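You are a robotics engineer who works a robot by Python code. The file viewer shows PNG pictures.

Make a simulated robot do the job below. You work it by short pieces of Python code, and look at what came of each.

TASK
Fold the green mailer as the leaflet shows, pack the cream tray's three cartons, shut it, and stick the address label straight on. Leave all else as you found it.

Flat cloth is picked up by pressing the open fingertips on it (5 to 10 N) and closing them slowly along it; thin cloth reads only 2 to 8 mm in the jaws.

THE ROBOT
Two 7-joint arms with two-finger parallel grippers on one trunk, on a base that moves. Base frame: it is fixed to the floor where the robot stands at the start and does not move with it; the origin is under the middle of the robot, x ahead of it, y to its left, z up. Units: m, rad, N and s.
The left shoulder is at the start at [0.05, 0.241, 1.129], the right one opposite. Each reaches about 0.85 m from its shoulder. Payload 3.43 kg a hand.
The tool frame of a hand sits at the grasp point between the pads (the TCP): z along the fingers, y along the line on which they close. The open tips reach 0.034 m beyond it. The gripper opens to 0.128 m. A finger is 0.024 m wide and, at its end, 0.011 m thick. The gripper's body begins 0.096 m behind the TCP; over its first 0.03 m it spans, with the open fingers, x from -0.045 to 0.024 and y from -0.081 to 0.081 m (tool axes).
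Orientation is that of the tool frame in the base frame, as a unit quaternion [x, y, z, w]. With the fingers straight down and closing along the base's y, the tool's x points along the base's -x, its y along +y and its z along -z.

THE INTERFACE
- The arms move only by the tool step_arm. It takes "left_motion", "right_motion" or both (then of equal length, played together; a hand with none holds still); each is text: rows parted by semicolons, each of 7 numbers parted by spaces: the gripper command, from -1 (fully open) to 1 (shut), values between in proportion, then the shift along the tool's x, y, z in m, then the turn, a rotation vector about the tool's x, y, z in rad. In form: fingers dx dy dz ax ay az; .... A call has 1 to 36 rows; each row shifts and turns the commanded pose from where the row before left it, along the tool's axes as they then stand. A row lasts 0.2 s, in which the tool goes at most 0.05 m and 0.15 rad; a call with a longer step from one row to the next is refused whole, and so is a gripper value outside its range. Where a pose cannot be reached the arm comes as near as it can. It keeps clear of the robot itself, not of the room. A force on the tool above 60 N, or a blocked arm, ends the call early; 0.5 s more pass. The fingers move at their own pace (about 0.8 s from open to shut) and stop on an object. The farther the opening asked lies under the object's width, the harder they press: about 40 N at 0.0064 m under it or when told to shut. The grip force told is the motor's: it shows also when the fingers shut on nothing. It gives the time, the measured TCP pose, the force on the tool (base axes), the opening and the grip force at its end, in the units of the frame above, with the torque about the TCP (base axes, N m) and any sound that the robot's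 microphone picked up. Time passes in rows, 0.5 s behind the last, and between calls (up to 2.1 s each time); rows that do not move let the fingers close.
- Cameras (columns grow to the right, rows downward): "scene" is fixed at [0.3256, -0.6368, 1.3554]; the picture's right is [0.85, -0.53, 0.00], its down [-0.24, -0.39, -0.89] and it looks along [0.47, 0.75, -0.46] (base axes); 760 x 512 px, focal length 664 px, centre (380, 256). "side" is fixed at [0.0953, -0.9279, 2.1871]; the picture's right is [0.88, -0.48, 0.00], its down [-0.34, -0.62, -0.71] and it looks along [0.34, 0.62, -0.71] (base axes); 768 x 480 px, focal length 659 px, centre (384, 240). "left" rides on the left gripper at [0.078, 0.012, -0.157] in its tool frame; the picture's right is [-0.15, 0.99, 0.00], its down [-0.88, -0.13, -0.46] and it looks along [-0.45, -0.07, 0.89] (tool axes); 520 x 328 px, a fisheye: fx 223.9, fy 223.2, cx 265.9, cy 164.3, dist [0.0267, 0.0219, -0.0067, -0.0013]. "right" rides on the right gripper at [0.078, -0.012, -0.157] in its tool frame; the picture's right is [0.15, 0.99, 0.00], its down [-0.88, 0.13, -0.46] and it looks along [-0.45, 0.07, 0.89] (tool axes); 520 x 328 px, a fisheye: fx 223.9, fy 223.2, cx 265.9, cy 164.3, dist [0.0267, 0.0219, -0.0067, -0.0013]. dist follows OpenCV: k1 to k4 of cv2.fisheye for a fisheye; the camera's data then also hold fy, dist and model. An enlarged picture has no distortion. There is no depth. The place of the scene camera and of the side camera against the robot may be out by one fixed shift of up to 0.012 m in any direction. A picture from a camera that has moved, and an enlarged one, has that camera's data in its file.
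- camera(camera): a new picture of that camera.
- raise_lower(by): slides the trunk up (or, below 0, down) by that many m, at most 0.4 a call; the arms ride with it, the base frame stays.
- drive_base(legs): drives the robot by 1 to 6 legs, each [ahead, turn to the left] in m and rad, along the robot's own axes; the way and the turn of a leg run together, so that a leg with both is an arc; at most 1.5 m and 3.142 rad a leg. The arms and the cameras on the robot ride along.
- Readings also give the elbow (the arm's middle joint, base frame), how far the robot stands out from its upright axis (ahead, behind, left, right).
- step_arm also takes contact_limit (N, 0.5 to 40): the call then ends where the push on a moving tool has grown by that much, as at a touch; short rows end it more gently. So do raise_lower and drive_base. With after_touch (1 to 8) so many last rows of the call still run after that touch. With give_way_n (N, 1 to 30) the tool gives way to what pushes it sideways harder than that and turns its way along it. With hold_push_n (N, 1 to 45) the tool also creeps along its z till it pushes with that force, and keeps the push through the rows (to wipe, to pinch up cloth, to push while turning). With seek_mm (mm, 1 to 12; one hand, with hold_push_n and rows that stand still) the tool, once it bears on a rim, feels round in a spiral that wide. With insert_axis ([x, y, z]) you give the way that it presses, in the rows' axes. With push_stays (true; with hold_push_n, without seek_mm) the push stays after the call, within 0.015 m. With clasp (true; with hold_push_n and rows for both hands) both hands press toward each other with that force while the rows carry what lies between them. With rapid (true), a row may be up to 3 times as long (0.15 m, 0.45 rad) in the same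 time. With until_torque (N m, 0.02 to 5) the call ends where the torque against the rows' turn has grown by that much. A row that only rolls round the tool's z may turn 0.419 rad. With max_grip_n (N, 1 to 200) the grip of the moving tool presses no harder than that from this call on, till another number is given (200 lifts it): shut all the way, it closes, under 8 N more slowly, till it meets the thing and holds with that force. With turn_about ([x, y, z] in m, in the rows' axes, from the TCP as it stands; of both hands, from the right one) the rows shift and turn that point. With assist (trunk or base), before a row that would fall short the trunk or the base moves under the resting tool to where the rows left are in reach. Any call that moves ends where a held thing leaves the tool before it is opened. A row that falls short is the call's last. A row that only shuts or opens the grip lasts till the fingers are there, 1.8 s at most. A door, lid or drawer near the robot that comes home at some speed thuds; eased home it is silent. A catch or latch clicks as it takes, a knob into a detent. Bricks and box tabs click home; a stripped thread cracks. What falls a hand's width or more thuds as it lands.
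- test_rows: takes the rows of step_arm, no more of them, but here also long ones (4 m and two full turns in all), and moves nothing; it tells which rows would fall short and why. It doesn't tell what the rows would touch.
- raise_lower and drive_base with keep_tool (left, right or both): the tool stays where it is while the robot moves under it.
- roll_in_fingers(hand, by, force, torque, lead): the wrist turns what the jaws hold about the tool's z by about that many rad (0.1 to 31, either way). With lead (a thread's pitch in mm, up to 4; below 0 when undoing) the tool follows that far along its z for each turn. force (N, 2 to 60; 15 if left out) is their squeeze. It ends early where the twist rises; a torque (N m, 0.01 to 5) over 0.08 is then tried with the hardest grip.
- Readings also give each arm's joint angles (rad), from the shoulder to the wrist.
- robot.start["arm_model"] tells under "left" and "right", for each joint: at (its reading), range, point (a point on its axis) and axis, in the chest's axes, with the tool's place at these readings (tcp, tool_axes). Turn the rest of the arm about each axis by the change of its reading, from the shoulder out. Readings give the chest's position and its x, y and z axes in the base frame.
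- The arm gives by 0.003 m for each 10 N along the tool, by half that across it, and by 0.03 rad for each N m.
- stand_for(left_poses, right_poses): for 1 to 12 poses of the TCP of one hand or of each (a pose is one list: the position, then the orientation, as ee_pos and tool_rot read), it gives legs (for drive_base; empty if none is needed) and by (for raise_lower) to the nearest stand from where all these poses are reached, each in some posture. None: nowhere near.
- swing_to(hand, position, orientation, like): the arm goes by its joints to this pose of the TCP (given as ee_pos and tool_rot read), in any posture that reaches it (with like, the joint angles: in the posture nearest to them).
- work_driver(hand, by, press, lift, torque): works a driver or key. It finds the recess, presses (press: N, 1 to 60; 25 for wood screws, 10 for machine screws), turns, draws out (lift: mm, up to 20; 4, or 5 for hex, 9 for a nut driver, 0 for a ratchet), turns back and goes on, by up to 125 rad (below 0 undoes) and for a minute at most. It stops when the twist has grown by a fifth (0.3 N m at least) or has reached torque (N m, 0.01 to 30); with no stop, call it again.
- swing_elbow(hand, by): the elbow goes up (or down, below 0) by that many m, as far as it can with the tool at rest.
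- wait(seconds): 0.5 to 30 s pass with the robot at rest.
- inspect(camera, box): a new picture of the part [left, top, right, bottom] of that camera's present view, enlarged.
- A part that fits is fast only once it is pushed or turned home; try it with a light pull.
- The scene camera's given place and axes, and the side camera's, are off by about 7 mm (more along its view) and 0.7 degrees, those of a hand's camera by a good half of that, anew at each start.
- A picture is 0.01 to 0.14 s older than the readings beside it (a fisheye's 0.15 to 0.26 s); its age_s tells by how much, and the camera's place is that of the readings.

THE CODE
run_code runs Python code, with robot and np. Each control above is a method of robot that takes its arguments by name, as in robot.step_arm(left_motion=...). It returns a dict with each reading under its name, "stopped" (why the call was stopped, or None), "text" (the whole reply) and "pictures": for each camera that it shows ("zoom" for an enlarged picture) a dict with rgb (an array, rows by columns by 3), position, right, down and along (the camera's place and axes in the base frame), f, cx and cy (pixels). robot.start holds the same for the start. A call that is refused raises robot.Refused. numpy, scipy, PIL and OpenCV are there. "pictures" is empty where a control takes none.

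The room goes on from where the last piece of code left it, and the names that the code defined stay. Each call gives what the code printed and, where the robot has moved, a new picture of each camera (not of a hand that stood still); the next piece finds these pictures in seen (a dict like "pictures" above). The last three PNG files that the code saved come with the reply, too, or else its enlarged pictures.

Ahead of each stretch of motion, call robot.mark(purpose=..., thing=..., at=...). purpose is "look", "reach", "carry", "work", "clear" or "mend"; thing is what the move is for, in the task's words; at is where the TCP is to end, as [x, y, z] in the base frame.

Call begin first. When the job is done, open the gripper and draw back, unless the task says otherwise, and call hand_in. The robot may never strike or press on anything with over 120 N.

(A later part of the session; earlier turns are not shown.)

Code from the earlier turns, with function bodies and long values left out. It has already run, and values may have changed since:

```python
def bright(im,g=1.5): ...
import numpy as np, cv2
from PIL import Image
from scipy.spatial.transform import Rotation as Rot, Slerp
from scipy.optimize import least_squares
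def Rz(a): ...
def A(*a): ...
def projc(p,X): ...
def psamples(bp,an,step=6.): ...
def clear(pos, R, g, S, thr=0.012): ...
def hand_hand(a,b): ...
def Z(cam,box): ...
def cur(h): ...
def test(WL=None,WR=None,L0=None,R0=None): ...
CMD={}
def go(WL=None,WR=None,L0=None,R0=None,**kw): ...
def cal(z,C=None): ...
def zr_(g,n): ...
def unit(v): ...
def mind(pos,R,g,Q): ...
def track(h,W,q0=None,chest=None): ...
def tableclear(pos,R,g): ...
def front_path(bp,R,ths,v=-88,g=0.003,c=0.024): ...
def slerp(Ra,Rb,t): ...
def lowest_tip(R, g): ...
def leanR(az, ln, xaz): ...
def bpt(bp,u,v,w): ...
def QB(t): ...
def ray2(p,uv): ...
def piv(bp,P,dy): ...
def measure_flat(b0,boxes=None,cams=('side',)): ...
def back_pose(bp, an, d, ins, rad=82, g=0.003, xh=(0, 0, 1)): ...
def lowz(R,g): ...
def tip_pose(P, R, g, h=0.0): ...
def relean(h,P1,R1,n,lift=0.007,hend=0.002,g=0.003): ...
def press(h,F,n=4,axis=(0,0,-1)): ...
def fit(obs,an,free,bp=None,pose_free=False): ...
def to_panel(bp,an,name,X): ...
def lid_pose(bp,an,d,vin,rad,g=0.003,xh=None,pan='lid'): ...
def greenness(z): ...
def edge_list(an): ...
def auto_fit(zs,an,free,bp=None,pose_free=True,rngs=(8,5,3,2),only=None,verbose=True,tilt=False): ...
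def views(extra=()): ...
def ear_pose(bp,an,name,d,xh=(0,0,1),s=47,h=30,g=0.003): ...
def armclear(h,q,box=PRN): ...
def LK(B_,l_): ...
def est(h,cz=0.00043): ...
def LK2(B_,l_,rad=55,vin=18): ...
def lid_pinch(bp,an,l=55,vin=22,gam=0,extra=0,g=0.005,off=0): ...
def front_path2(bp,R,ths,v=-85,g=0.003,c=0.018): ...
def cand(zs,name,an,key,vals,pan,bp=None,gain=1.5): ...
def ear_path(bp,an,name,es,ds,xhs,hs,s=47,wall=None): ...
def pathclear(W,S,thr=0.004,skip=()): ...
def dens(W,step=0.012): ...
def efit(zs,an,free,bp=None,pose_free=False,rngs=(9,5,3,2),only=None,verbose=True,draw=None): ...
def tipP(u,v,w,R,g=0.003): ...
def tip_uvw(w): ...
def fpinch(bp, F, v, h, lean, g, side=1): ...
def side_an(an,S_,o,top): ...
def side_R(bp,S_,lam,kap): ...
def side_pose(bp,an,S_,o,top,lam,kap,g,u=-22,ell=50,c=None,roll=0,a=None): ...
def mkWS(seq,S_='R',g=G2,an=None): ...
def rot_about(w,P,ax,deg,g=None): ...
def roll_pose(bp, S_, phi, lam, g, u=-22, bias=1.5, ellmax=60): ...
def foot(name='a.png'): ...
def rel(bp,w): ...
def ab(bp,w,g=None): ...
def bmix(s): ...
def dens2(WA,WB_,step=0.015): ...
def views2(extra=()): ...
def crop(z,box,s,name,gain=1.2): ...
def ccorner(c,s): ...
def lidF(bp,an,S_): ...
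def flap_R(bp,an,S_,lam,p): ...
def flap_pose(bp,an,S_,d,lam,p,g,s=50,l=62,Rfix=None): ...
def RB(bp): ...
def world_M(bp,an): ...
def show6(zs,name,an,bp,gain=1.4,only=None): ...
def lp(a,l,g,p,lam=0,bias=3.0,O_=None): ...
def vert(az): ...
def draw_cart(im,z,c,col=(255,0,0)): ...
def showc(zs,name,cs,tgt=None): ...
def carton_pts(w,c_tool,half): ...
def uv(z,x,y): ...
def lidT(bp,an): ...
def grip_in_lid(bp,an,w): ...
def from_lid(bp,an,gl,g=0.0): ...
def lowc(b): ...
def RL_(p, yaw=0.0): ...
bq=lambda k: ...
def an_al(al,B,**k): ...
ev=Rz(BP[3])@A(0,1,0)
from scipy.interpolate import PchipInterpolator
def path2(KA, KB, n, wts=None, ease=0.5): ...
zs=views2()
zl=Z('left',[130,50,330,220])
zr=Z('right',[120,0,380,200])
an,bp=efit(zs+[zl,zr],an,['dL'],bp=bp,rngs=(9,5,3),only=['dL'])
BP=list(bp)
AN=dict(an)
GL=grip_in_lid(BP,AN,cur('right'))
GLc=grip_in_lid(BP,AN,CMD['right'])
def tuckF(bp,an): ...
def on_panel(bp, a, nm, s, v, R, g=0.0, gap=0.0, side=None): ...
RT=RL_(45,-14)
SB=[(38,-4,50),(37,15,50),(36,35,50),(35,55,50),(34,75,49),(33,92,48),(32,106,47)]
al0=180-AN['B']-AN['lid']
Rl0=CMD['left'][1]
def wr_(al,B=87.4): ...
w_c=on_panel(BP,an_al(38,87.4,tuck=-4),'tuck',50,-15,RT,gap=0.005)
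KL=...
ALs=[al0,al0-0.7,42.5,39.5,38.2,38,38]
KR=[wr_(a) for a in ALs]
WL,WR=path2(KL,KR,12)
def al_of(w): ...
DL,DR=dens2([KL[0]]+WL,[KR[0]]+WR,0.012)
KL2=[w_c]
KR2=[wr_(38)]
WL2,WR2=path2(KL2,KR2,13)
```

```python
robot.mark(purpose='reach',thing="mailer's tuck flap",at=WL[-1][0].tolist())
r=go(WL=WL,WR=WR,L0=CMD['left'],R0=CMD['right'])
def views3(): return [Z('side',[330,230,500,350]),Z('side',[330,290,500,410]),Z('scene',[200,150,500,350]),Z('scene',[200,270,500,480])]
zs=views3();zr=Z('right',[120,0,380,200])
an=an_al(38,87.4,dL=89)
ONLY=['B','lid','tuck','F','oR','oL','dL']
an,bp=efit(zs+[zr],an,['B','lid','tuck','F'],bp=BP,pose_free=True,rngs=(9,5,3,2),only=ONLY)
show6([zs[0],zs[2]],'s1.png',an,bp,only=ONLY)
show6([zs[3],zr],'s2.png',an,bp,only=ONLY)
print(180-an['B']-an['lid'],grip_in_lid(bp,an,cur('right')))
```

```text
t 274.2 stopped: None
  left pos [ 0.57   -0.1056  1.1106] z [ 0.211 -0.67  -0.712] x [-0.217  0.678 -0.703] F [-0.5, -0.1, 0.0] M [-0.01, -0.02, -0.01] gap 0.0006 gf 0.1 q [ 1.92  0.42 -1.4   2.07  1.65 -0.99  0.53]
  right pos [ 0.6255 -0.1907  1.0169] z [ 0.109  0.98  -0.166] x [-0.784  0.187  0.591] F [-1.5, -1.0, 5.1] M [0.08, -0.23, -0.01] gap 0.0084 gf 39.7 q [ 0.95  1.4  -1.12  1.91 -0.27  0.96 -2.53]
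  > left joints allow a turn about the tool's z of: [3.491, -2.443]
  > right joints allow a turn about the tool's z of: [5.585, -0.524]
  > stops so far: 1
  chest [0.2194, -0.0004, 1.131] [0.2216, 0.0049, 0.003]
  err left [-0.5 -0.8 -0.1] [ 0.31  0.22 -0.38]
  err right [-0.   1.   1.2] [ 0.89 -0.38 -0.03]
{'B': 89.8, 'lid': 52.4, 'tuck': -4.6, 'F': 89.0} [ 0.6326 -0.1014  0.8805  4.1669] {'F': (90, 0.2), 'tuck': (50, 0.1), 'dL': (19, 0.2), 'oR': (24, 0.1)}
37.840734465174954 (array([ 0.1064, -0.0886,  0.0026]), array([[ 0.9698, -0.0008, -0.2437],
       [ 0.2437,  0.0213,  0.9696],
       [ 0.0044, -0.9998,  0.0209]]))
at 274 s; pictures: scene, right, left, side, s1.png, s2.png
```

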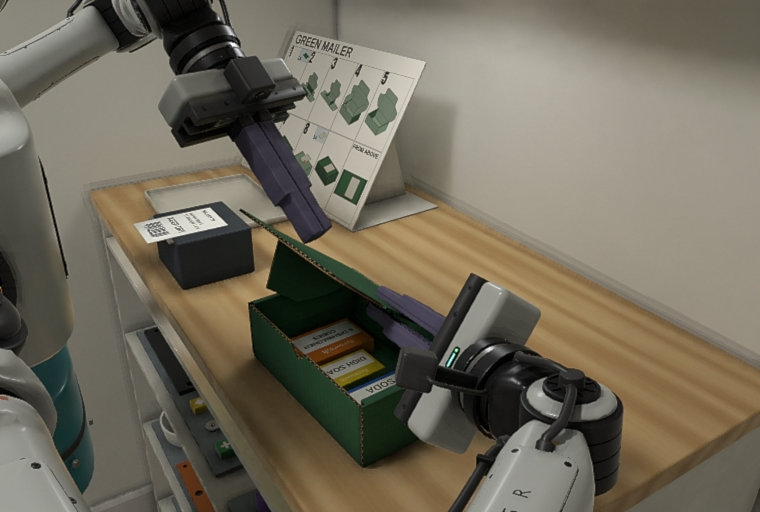

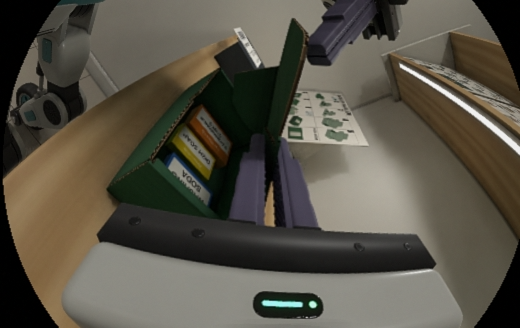

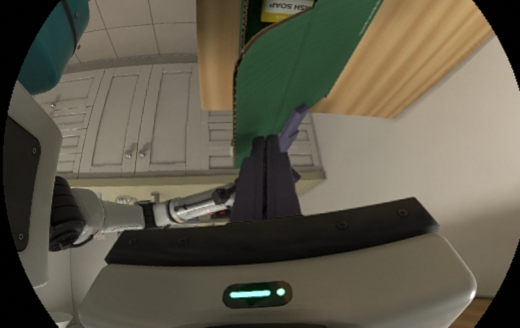

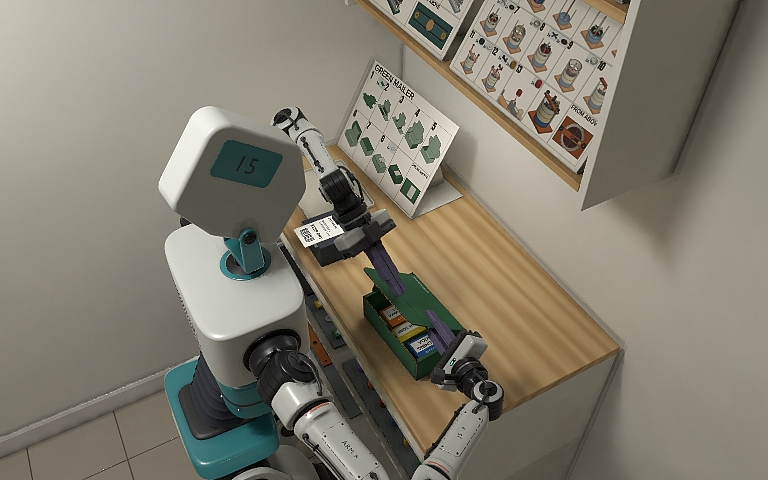

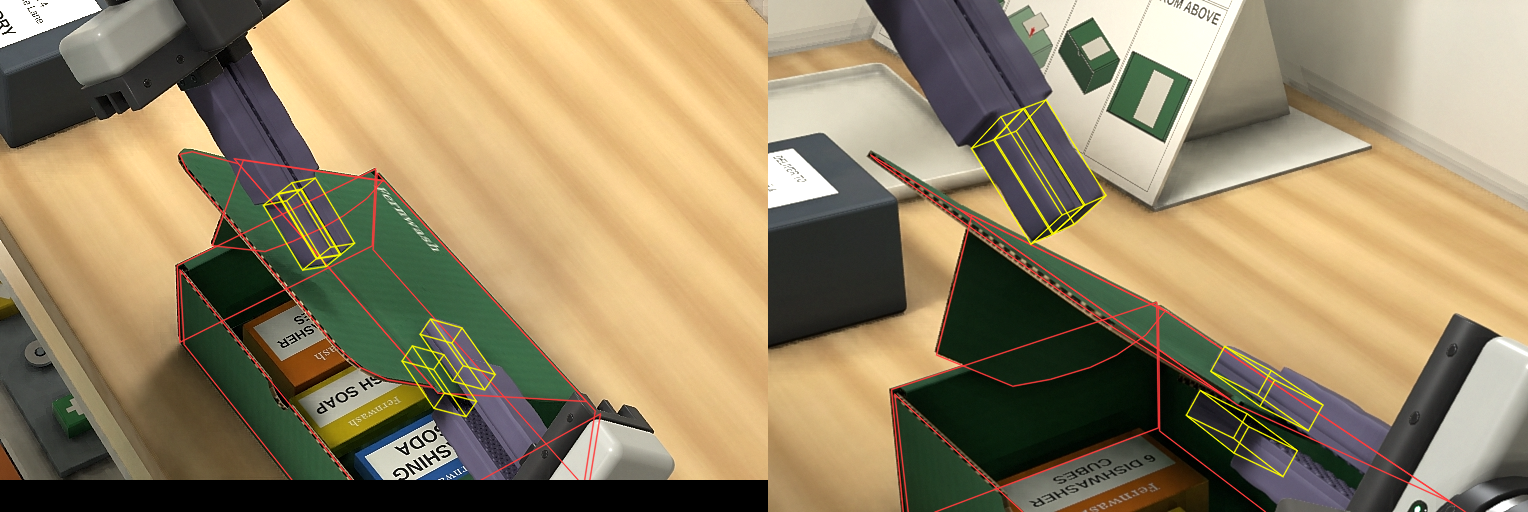

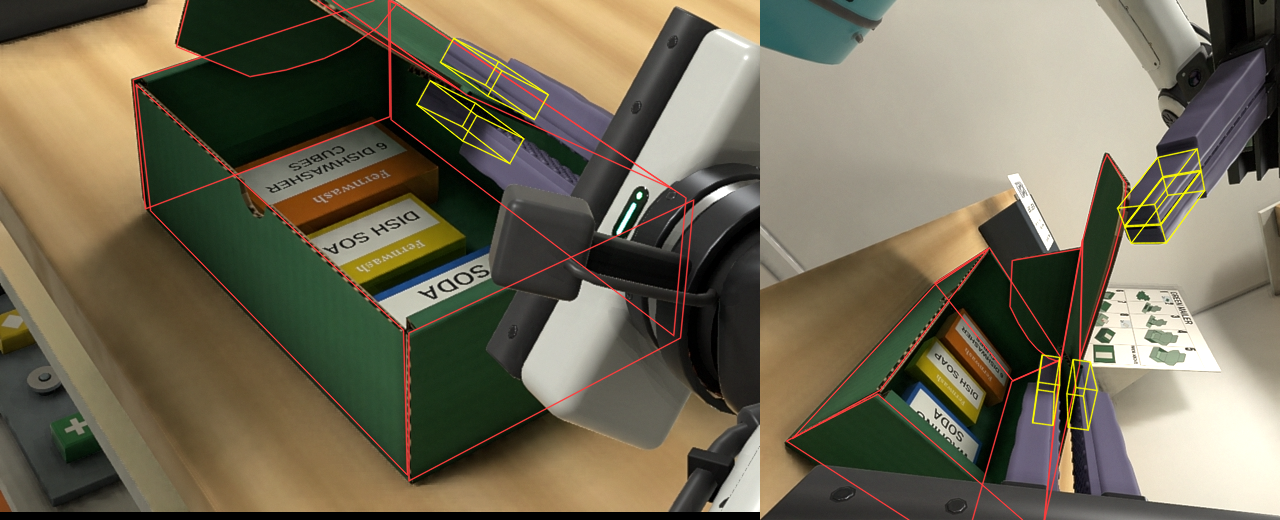

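```python
BP=list(bp);AN=dict(an);Bn=89.5
GLc=grip_in_lid(BP,an_al(37.85,Bn),CMD['right'])
def wr_(al,B=Bn): return from_lid(BP,an_al(al,B),GLc)
RT=RL_(45,-14)
KL2=[CMD['left']];KR2=[CMD['right']]
for al,t,s in [(37.8,-2,50)]+SB[1:]:
    KL2.append(on_panel(BP,an_al(al,Bn,tuck=t),'tuck',s,-15,RT,gap=-0.002));KR2.append(wr_(al))
WL2,WR2=path2(KL2,KR2,14)
robot.mark(purpose='work',thing="mailer's tuck flap",at=WL2[-1][0].tolist())
r=go(WL=WL2,WR=WR2,L0=CMD['left'],R0=CMD['right'])
zs=views3();zr=Z('right',[120,0,380,200]);zl=Z('left',[150,20,380,200])
an=an_al(32,Bn,dL=89,tuck=103)
an,bp=efit(zs+[zr,zl],an,['B','lid','tuck','F'],bp=BP,pose_free=True,rngs=(9,5,3,2),only=ONLY)
show6([zs[0],zs[2]],'s1.png',an,bp,only=ONLY)
show6([zl,zr],'s2.png',an,bp,only=ONLY)
print(180-an['B']-an['lid'],grip_in_lid(bp,an,cur('right')))
```

```text
t 277.4 stopped: None
  left pos [ 0.5549 -0.1033  1.0084] z [ 0.212 -0.676 -0.705] x [-0.216  0.672 -0.709] F [-2.1, -2.2, 3.6] M [-0.1, 0.01, -0.05] gap 0.0 gf 31.3 q [ 1.8   0.44 -1.6   2.24  1.27 -0.84  0.74]
  right pos [ 0.6196 -0.1901  1.0075] z [ 0.128  0.979 -0.157] x [-0.842  0.191  0.505] F [1.1, 2.5, -0.4] M [-0.15, -0.39, -0.08] gap 0.0084 gf 40.5 q [ 0.89  1.43 -1.12  1.94 -0.24  0.92 -2.7 ]
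  > left joints allow a turn about the tool's z of: [6.283, -2.967]
  > right joints allow a turn about the tool's z of: [5.76, -0.349]
  > stops so far: 1
  chest [0.2195, -0.0004, 1.1307] [0.2216, 0.0049, 0.003]
  err left [-2.2 -1.1  0.7] [-0.19  0.14 -0.55]
  err right [-0.   2.1  0.8] [ 0.25 -0.6  -0.12]
{'B': 89.4, 'lid': 63.5, 'tuck': 103.2, 'F': 90.3} [ 0.6345 -0.1039  0.8805  3.5835] {'F': (103, 0.2), 'tuck': (66, 0.4), 'oL': (18, 0.2), 'oR': (25, 0.1), 'dL': (6, 0.6)}
27.155114774387854 (array([ 0.1071, -0.0851, -0.0055]), array([[ 0.9673, -0.082 , -0.2401],
       [ 0.2436,  0.0347,  0.9693],
       [-0.0712, -0.996 ,  0.0535]]))
at 277 s; pictures: scene, right, left, side, s1.png, s2.png
```

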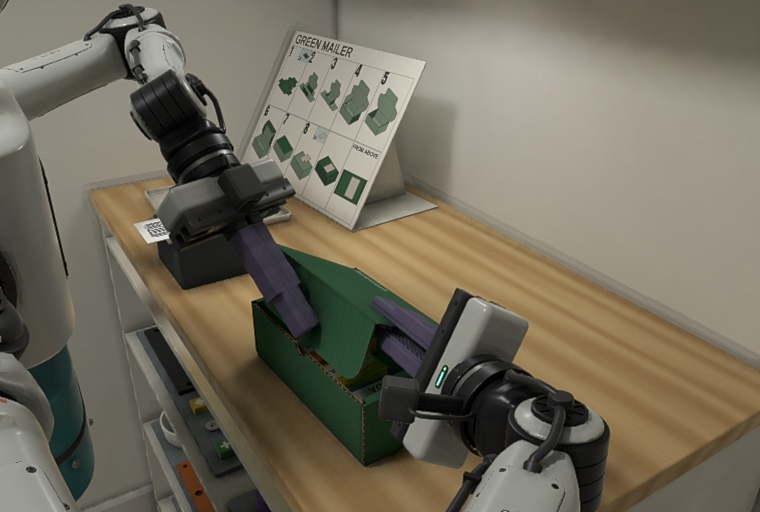

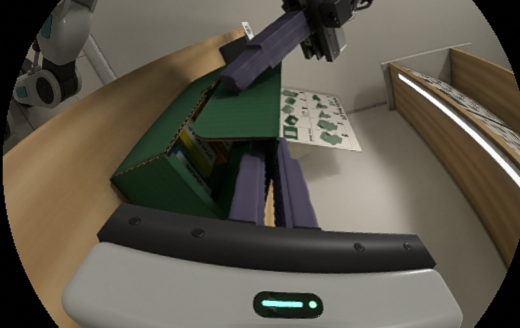

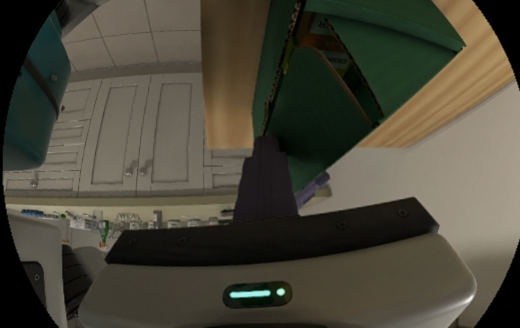

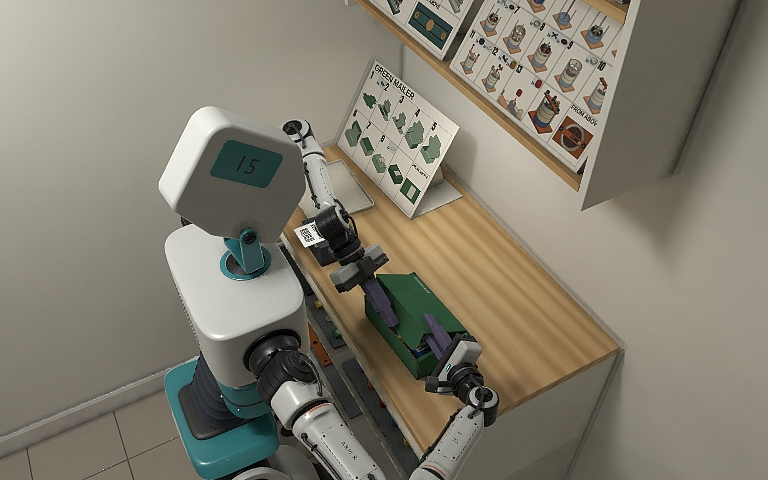

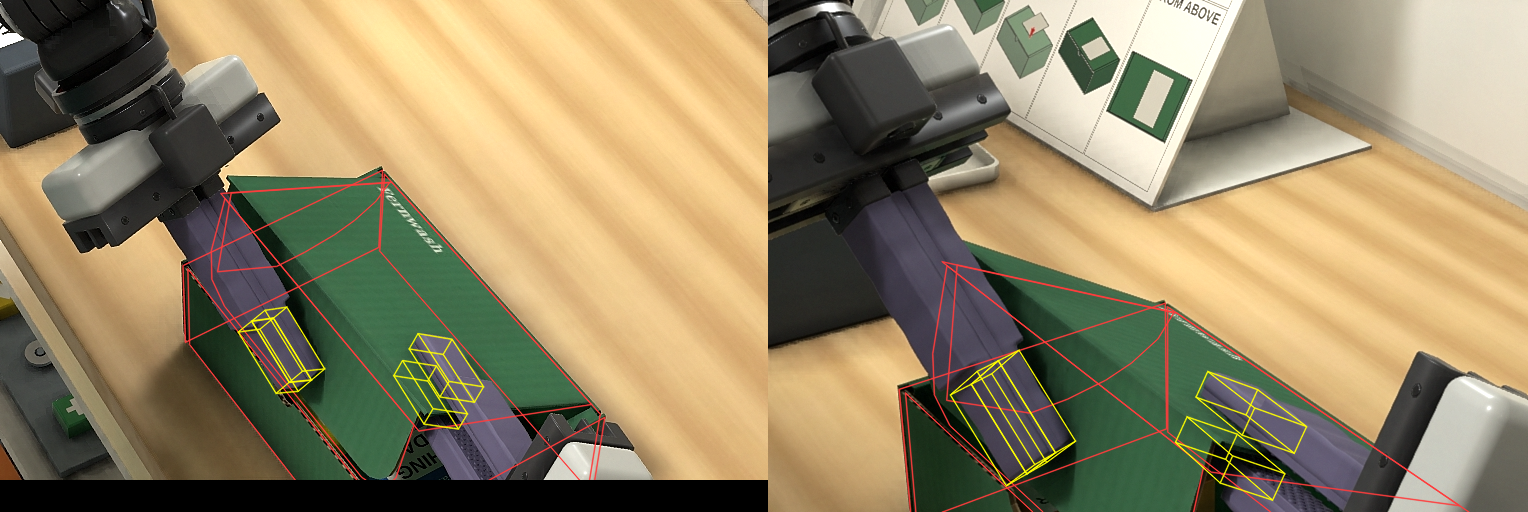

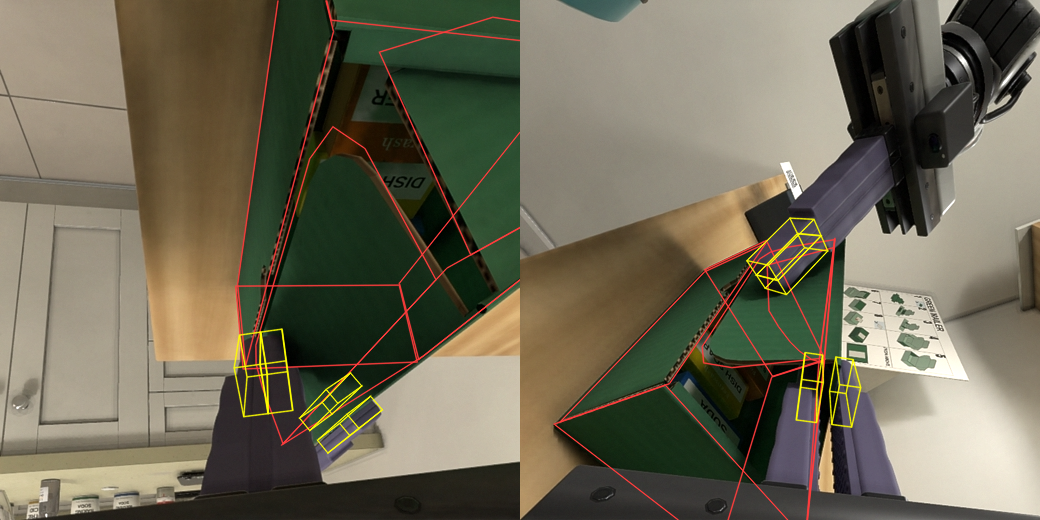

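```python
an=an_al(32,Bn,dL=89,tuck=103)
an,bp=efit(zs,an,['F'],bp=BP,pose_free=True,rngs=(5,3,2),only=['F','oR','oL'])
an['lid']=180-an['B']-32
zr2=Z('right',[170,50,310,160]);zl2=Z('left',[240,0,400,150])
for t in (99,103,107):
    an['tuck']=t
    show6([zs[0],zr2,zl2],'s%d.png'%((t-95)//4),an,bp,only=['lid','tuck','F'],gain=1.7)
print(grip_in_lid(bp,an,cur('right')))
```

```text
{'F': 86.6} [ 0.6389 -0.0967  0.8805  3.6243] {'F': (72, 0.2), 'oR': (19, 0.2)}
(array([ 0.1112, -0.092 ,  0.0061]), array([[ 0.9697,  0.0024, -0.2444],
       [ 0.2441,  0.0343,  0.9691],
       [ 0.0107, -0.9994,  0.0327]]))
at 277 s; pictures: s1.png, s2.png, s3.png
```

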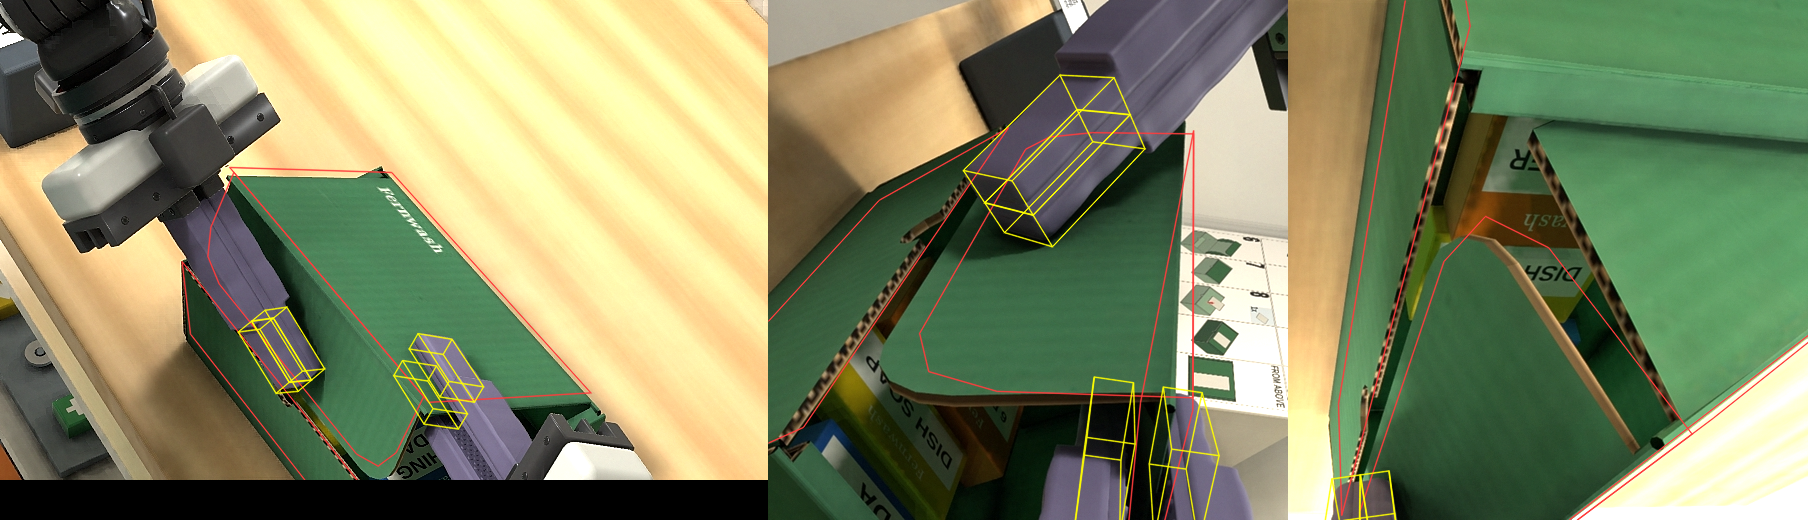

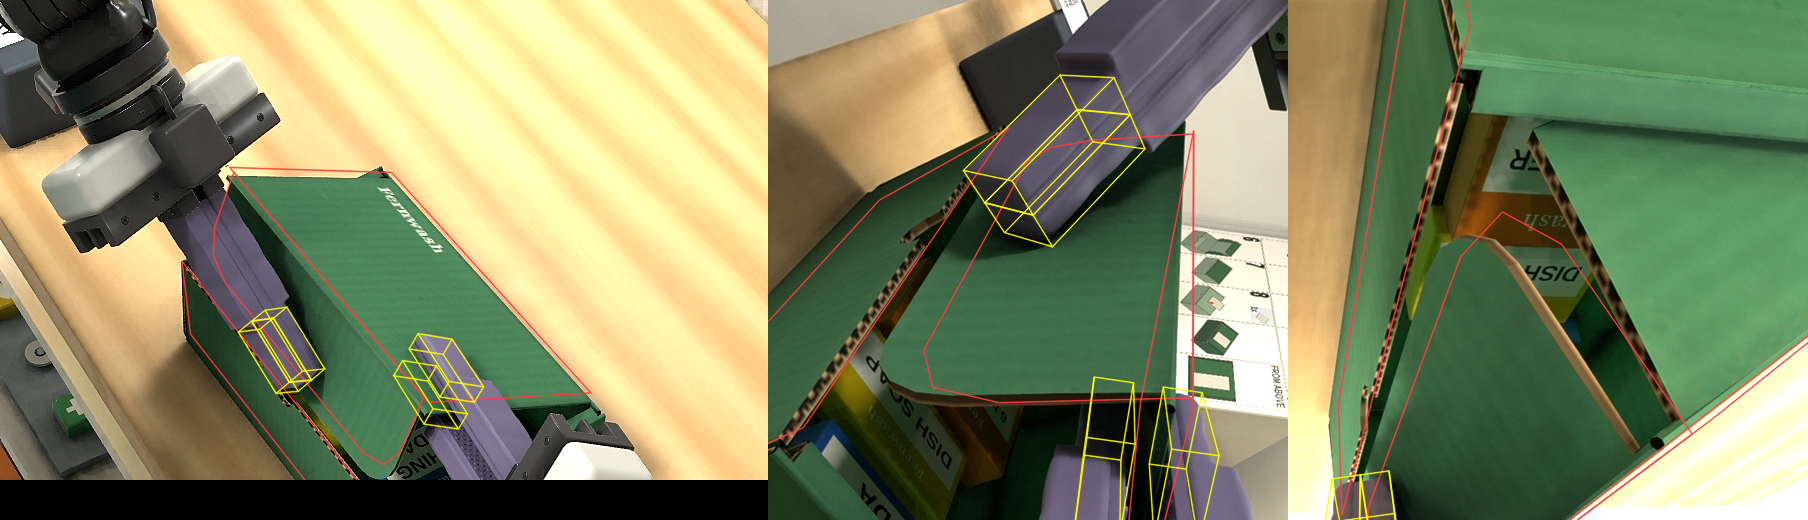

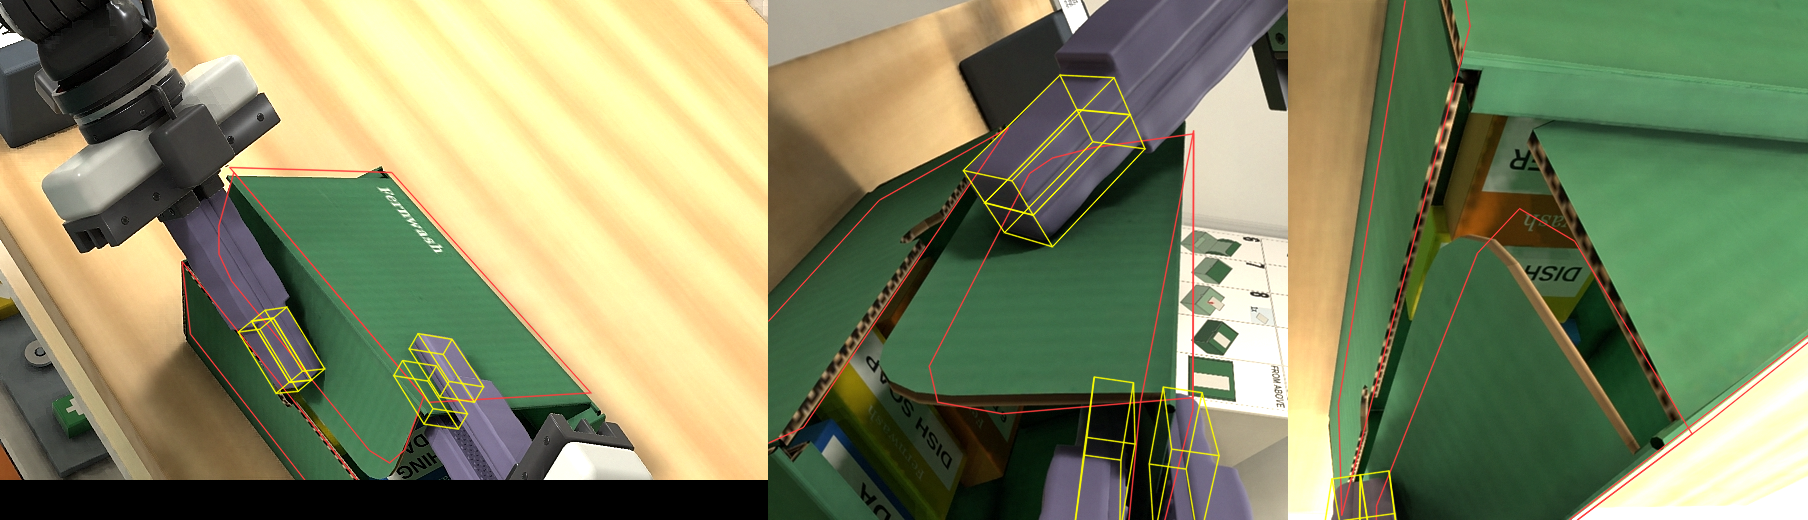

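```python
zA=Z('side',[355,262,475,385]);zB=Z('scene',[240,235,420,425]);zC=Z('right',[100,50,310,215]);zD=Z('left',[245,0,470,200])
def gridim(z,gain=1.7,step=50):
    im=np.ascontiguousarray(bright(z['rgb'],gain));H,W=im.shape[:2]
    for x in range(0,W,step):
        cv2.line(im,(x,0),(x,6),(255,255,0),1);cv2.putText(im,str(x),(x+1,16),0,0.33,(255,255,0),1)
    for y in range(step,H,step):
        cv2.line(im,(0,y),(6,y),(255,255,0),1);cv2.putText(im,str(y),(8,y+4),0,0.33,(255,255,0),1)
    return im
for z,n in((zA,'s1'),(zB,'s2'),(zC,'s3')): print(z['rgb'].shape);Image.fromarray(gridim(z)).save(n+'.png')
print(zD['rgb'].shape)
```

```text
(480, 768, 3)
(512, 760, 3)
(520, 520, 3)
(520, 520, 3)
at 277 s; pictures: s1.png, s2.png, s3.png
```

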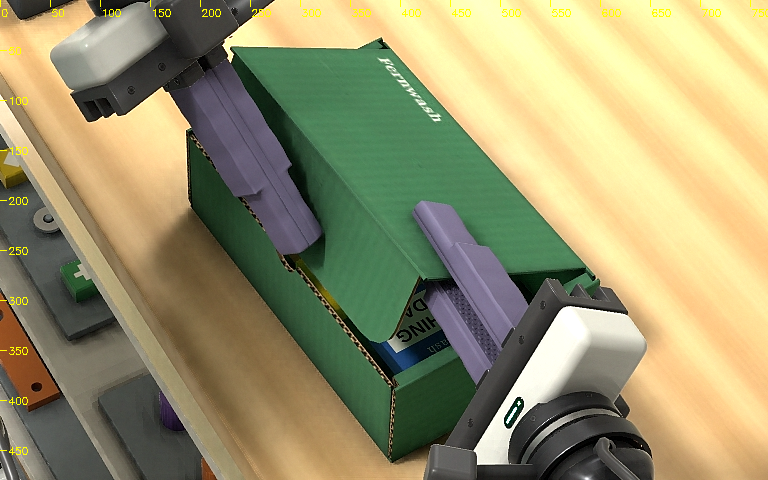

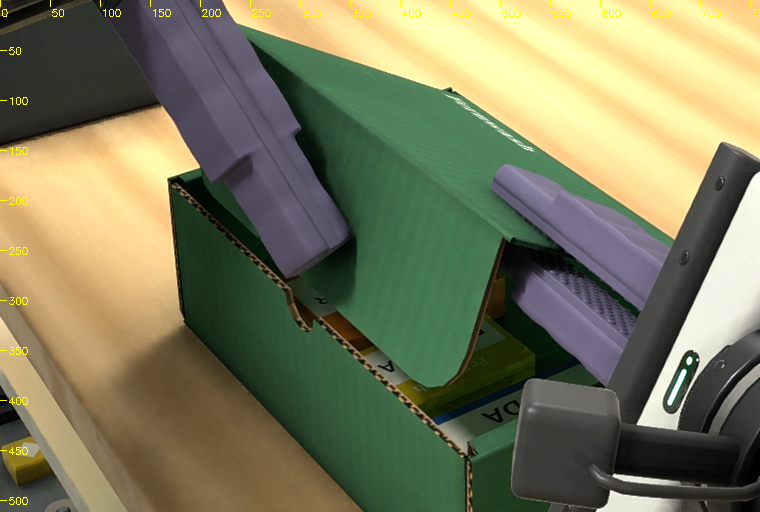

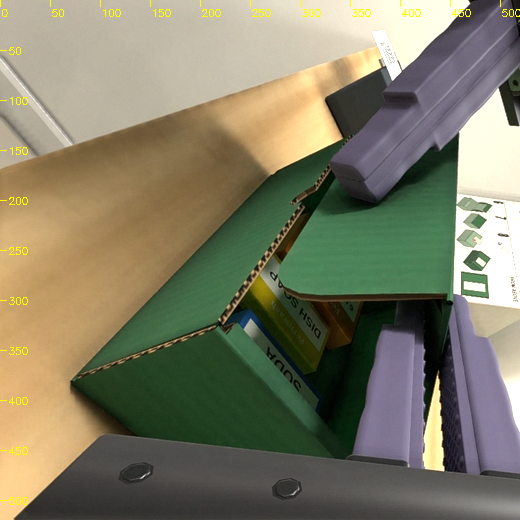

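```python
PTS=[(zA,'F',(72.7,113.2,-1.5),(188,130)),(zA,'F',(72.7,-113.2,0),(393,383)),(zA,'F',(-1,-113.2,-1.5),(390,461)),(zA,'F',(-1,113.2,-1.5),(190,206)),
(zA,'lid',(141,102.1,-1.5),(231,47)),(zA,'lid',(141,-102.1,-1.5),(424,280)),(zA,'B',(74,113.2,0),(381,39)),(zA,'B',(74,-113.2,0),(597,275)),
(zB,'F',(72.7,113.2,-1.5),(170,180)),(zB,'F',(72.7,-113.2,0),(470,455)),(zB,'F',(-1,113.2,-1.5),(185,324)),(zB,'lid',(141,-102.1,-1.5),(512,239)),(zB,'B',(74,113.2,0),(447,89)),
(zC,'F',(72.7,-113.2,0),(220,325)),(zC,'F',(-1,-113.2,-1.5),(72,383)),(zC,'lid',(141,-102.1,-1.0),(450,299))]
LNS=[(zA,'tuck','end',(305,260)),(zA,'tuck','end',(350,318)),(zB,'tuck','end',(300,275)),(zB,'tuck','end',(400,367)),(zB,'tuck','end',(225,205)),(zC,'tuck','end',(318,205)),(zC,'tuck','end',(285,262)),
(zC,'tuck','side',(340,298)),(zC,'tuck','side',(400,296)),(zB,'tuck','side',(492,280)),(zB,'tuck','side',(476,335)),(zA,'tuck','side',(410,298)),(zC,'F','top',(303,205))]
MW=world_M(BP,an);print({n:np.round(MW[n][:3,:3]*1000,2).tolist() for n in('F','B','tuck')})
def unp(x):
    a=dict(an);a.update(F=x[3],B=x[4],lid=180-x[4]-x[5],tuck=x[6]);return [x[0]/1000,x[1]/1000,BP[2],x[2]],a,x[7]
def ff(x):
    b,a,T=unp(x);MW=world_M(b,a);o=[]
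    sh={id(zC):x[8:11]/1000}
    for z,n,p,uv in PTS:
        zc=cal(z);fl=-1 if n=='F' else 1
        X=(MW[n]@np.r_[p[0],p[1]*np.sign(MW[n][1,1]),p[2],1])[:3]+sh.get(id(z),0);d=np.linalg.norm(X-zc['position'])
        o+=list((projc(zc,X[None])[0]-uv)*d/zc['f']*1000)
    for z,n,k,uv in LNS:
        zc=cal(z);sg=np.sign(MW[n][1,1])
        ab={'end':[(T,-70,-1.5),(T,70,-1.5)],'side':[(0,-97.5,0),(45,-97.5,0)],'top':[(72.7,-100,0),(72.7,100,0)]}[k]
        X=np.array([(MW[n]@np.r_[p[0],p[1]*sg,p[2],1])[:3] for p in ab])+sh.get(id(z),0);q=projc(zc,X);t=unit(q[1]-q[0]);d=np.linalg.norm(X.mean(0)-zc['position'])
        o.append((t[0]*(uv[1]-q[0][1])-t[1]*(uv[0]-q[0][0]))*d/zc['f']*1000)
    return np.r_[o,x[8:11]*0.4,(x[7]-66.2)*0.2]
s=least_squares(ff,np.r_[634.5,-102,3.6,89,89.5,32,103,66.2,0,0,0],loss='soft_l1');print(s.x.round(1),s.fun.round(1))
bp,an,T=unp(s.x)
def uvw(X,b=None): b=b or bp;return (Rz(-b[3])@(X-A(*b[:3]))*1000).round(1)
MW=world_M(bp,an)
print('tuck tip outer',uvw((MW['tuck']@np.r_[T,0,-1.5,1])[:3]),'F top inner',uvw((MW['F']@np.r_[72.7,0,1.5,1])[:3]),'hinge',uvw(MW['lid'][:3,3]))
print(grip_in_lid(bp,an,cur('right')))
```

```text
{'F': [[-0.06, 0.07, 1.0], [-0.0, -1.0, 0.07], [1.0, 0.0, 0.06]], 'B': [[0.01, -0.07, -1.0], [0.0, 1.0, -0.07], [1.0, 0.0, 0.01]], 'tuck': [[-0.26, -0.07, 0.96], [-0.02, 1.0, 0.07], [-0.97, 0.0, -0.26]]}
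[ 637.  -101.2    3.7   89.    90.2   30.5  103.1   66.8   -1.6   -1.4   -0.5] [-0.7  1.1  1.3  2.7  0.2 -0.3  0.6 -0.3 -0.8  0.2 -0.  -1.2  0.1 -1.   0.2  1.1 -0.6  0.4  0.5  1.2 -0.3 -0.9 -0.6 -0.3  1.6 -0.8 -0.1  0.9 -0.1 -1.8 -0.1
 -0.   0.2 -0.6  0.  -0.3  0.5 -0.7  0.6  0.2 -0.1 -0.5 -0.1 -0.2 -0.7 -0.6 -0.6 -0.2  0.1]
tuck tip outer [-70.6  -0.   81. ] F top inner [-71.4  -0.   72.7] hinge [71.5 -0.  73.2]
(array([ 0.1087, -0.0876,  0.0016]), array([[ 0.9695, -0.0235, -0.2439],
       [ 0.2446,  0.034 ,  0.969 ],
       [-0.0145, -0.9991,  0.0387]]))
at 277 s; pictures: none, as the robot has not moved
```

```python
BP=list(bp);AN=dict(an);Bn=AN['B'];al0=180-Bn-AN['lid']
GLc=grip_in_lid(BP,AN,CMD['right']);GL=grip_in_lid(BP,AN,cur('right'))
def wr_(al,B=None): return from_lid(BP,an_al(al,B or Bn),GLc)
RT=CMD['left'][1]
M=world_M(BP,AN)['tuck'];Mi=np.linalg.inv(M)
def corners(w): return np.array([w[0]+w[1]@A(x,y*0.011,0.034) for x in(-0.012,0.012) for y in(-1,1)])
for nm,w in(('cmd',CMD['left']),('cur',cur('left'))): print(nm,(np.c_[corners(w),np.ones(4)]@Mi.T)[:,:3].round(1).tolist())
q=(np.c_[corners(CMD['left']),np.ones(4)]@Mi.T)[:,:3];k=np.argmax(q[:,2]);s0,v0=q[k,0],q[k,1]
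w0=on_panel(BP,AN,'tuck',s0,v0,RT);D=CMD['left'][0]-w0[0];print(s0,v0,D*1000)
KL=[CMD['left']];KR=[CMD['right']]
for al,t,s in[(al0-0.2,107,s0-1),(29,108.5,s0-3),(26,108.5,s0-8),(23,107.5,s0-13)]:
    a=an_al(al,Bn,tuck=t);w=on_panel(BP,a,'tuck',s,v0,RT);w=(w[0]+D,w[1],0.0);KL.append(w);KR.append(wr_(al));S_=psamples(BP,a,2.);wr=from_lid(BP,a,GL)
    print(al,tip_uvw(w),[(round(float(x[0]),1),x[1],x[2]) for x in clear(*w,S_,0.015)][:5],[(round(float(x[0]),1),x[1],x[2]) for x in clear(wr[0],wr[1],0.0084,{k:v for k,v in S_.items() if k not in('lid','dR')},0.02)][:4],uvw((world_M(BP,a)['tuck']@np.r_[66.8,0,-1.5,1])[:3]))
WL,WR=path2(KL,KR,9,wts=[2,1,1,1])
test(WL=WL,WR=WR,L0=CMD['left'],R0=CMD['right'])
```

```text
cmd [[41.1, -30.1, -21.9], [34.7, -24.6, -1.6], [58.5, -13.7, -20.9], [52.1, -8.2, -0.5]]
cur [[41.1, -31.1, -24.6], [34.8, -25.8, -4.2], [58.6, -14.7, -23.5], [52.2, -9.4, -3.1]]
52.14234631039858 -8.197221098615216 [ 3.5077 -6.6176  6.6265]
30.317079483824767 [-70.4 -17.5 100.8] [(-1.3, 'tip+1', 'tuck'), (7.0, 'fin+1', 'tuck'), (8.9, 'tip-1', 'tuck'), (9.2, 'fin+1', 'lid'), (14.9, 'tip+1', 'lid')] [(7.2, 'fin-1', 'tuck'), (10.3, 'tip-1', 'tuck'), (14.8, 'fin+1', 'tuck'), (16.4, 'tip+1', 'tuck')] [-66.2   0.   79.2]
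29 [-69.8 -16.3  98.2] [(-1.5, 'tip+1', 'tuck'), (5.3, 'fin+1', 'tuck'), (7.1, 'fin+1', 'lid'), (8.7, 'tip-1', 'tuck'), (12.8, 'tip+1', 'lid')] [(6.5, 'fin-1', 'tuck'), (9.7, 'tip-1', 'tuck'), (14.7, 'fin+1', 'tuck'), (16.3, 'tip+1', 'tuck')] [-64.6  -0.   75.7]
26 [-70.5 -15.1  95. ] [(-1.9, 'tip+1', 'tuck'), (3.4, 'fin+1', 'tuck'), (3.7, 'fin+1', 'lid'), (8.4, 'tip-1', 'tuck'), (9.4, 'tip+1', 'lid')] [(6.5, 'fin-1', 'tuck'), (9.7, 'tip-1', 'tuck'), (14.7, 'fin+1', 'tuck'), (16.3, 'tip+1', 'tuck')] [-64.6  -0.   68.5]
23 [-71.8 -14.4  92.3] [(-2.0, 'tip+1', 'tuck'), (2.3, 'fin+1', 'tuck'), (2.4, 'fin+1', 'lid'), (6.7, 'tip+1', 'lid'), (8.2, 'tip-1', 'tuck')] [(6.9, 'fin-1', 'tuck'), (10.1, 'tip-1', 'tuck'), (14.8, 'fin+1', 'tuck'), (16.1, 'fin-1', 'iR')] [-65.3  -0.   61.6]
TEST: every row is in reach
at 277 s; pictures: scene, side
```

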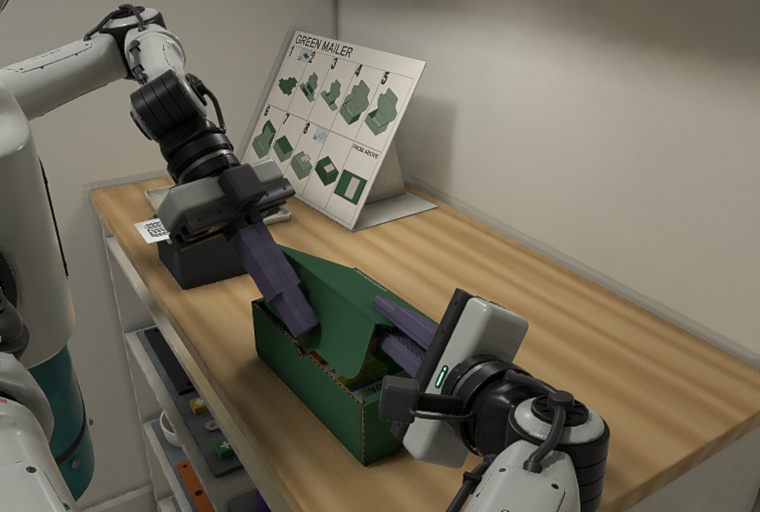

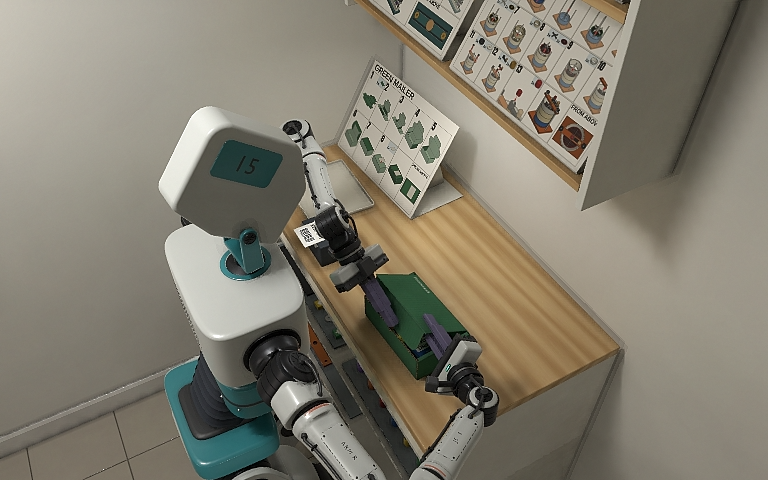

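```python
robot.mark(purpose='work',thing="mailer's lid and tuck flap",at=WL[-1][0].tolist())
r=go(WL=WL,WR=WR,L0=CMD['left'],R0=CMD['right'])
zA=Z('side',[355,262,475,385]);zB=Z('scene',[240,235,420,425]);zC=Z('right',[100,50,310,215]);zD=Z('left',[245,0,470,200])
an=an_al(23,Bn,tuck=107)
Image.fromarray(gridim(zA)).save('s1.png');Image.fromarray(gridim(zB)).save('s2.png')
Image.fromarray(np.hstack([gridim(zC),gridim(zD)])).save('s3.png')
```

```text
t 279.5 stopped: None
  left pos [ 0.5554 -0.0974  0.9947] z [ 0.205 -0.673 -0.711] x [-0.218  0.677 -0.703] F [-4.1, -2.6, -2.7] M [0.04, 0.12, -0.16] gap 0.0 gf 31.3 q [ 1.77  0.45 -1.63  2.25  1.24 -0.83  0.74]
  right pos [ 0.6153 -0.191   0.9974] z [ 0.158  0.98  -0.122] x [-0.895  0.194  0.402] F [3.7, 1.9, 4.1] M [0.12, 0.04, -0.23] gap 0.0084 gf 39.8 q [ 0.82  1.45 -1.11  1.96 -0.16  0.89 -2.92]
  > left joints allow a turn about the tool's z of: [6.283, -2.967]
  > right joints allow a turn about the tool's z of: [5.934, 0.0]
  > stops so far: 1
  chest [0.2197, -0.0004, 1.1307] [0.2216, 0.0049, 0.003]
  err left [-3.3 -0.1 -2.2] [ 0.15  0.54 -0.76]
  err right [1.8 1.5 3.6] [ 0.86 -0.1  -0.78]
at 280 s; pictures: scene, right, left, side, s1.png, s2.png, s3.png
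```

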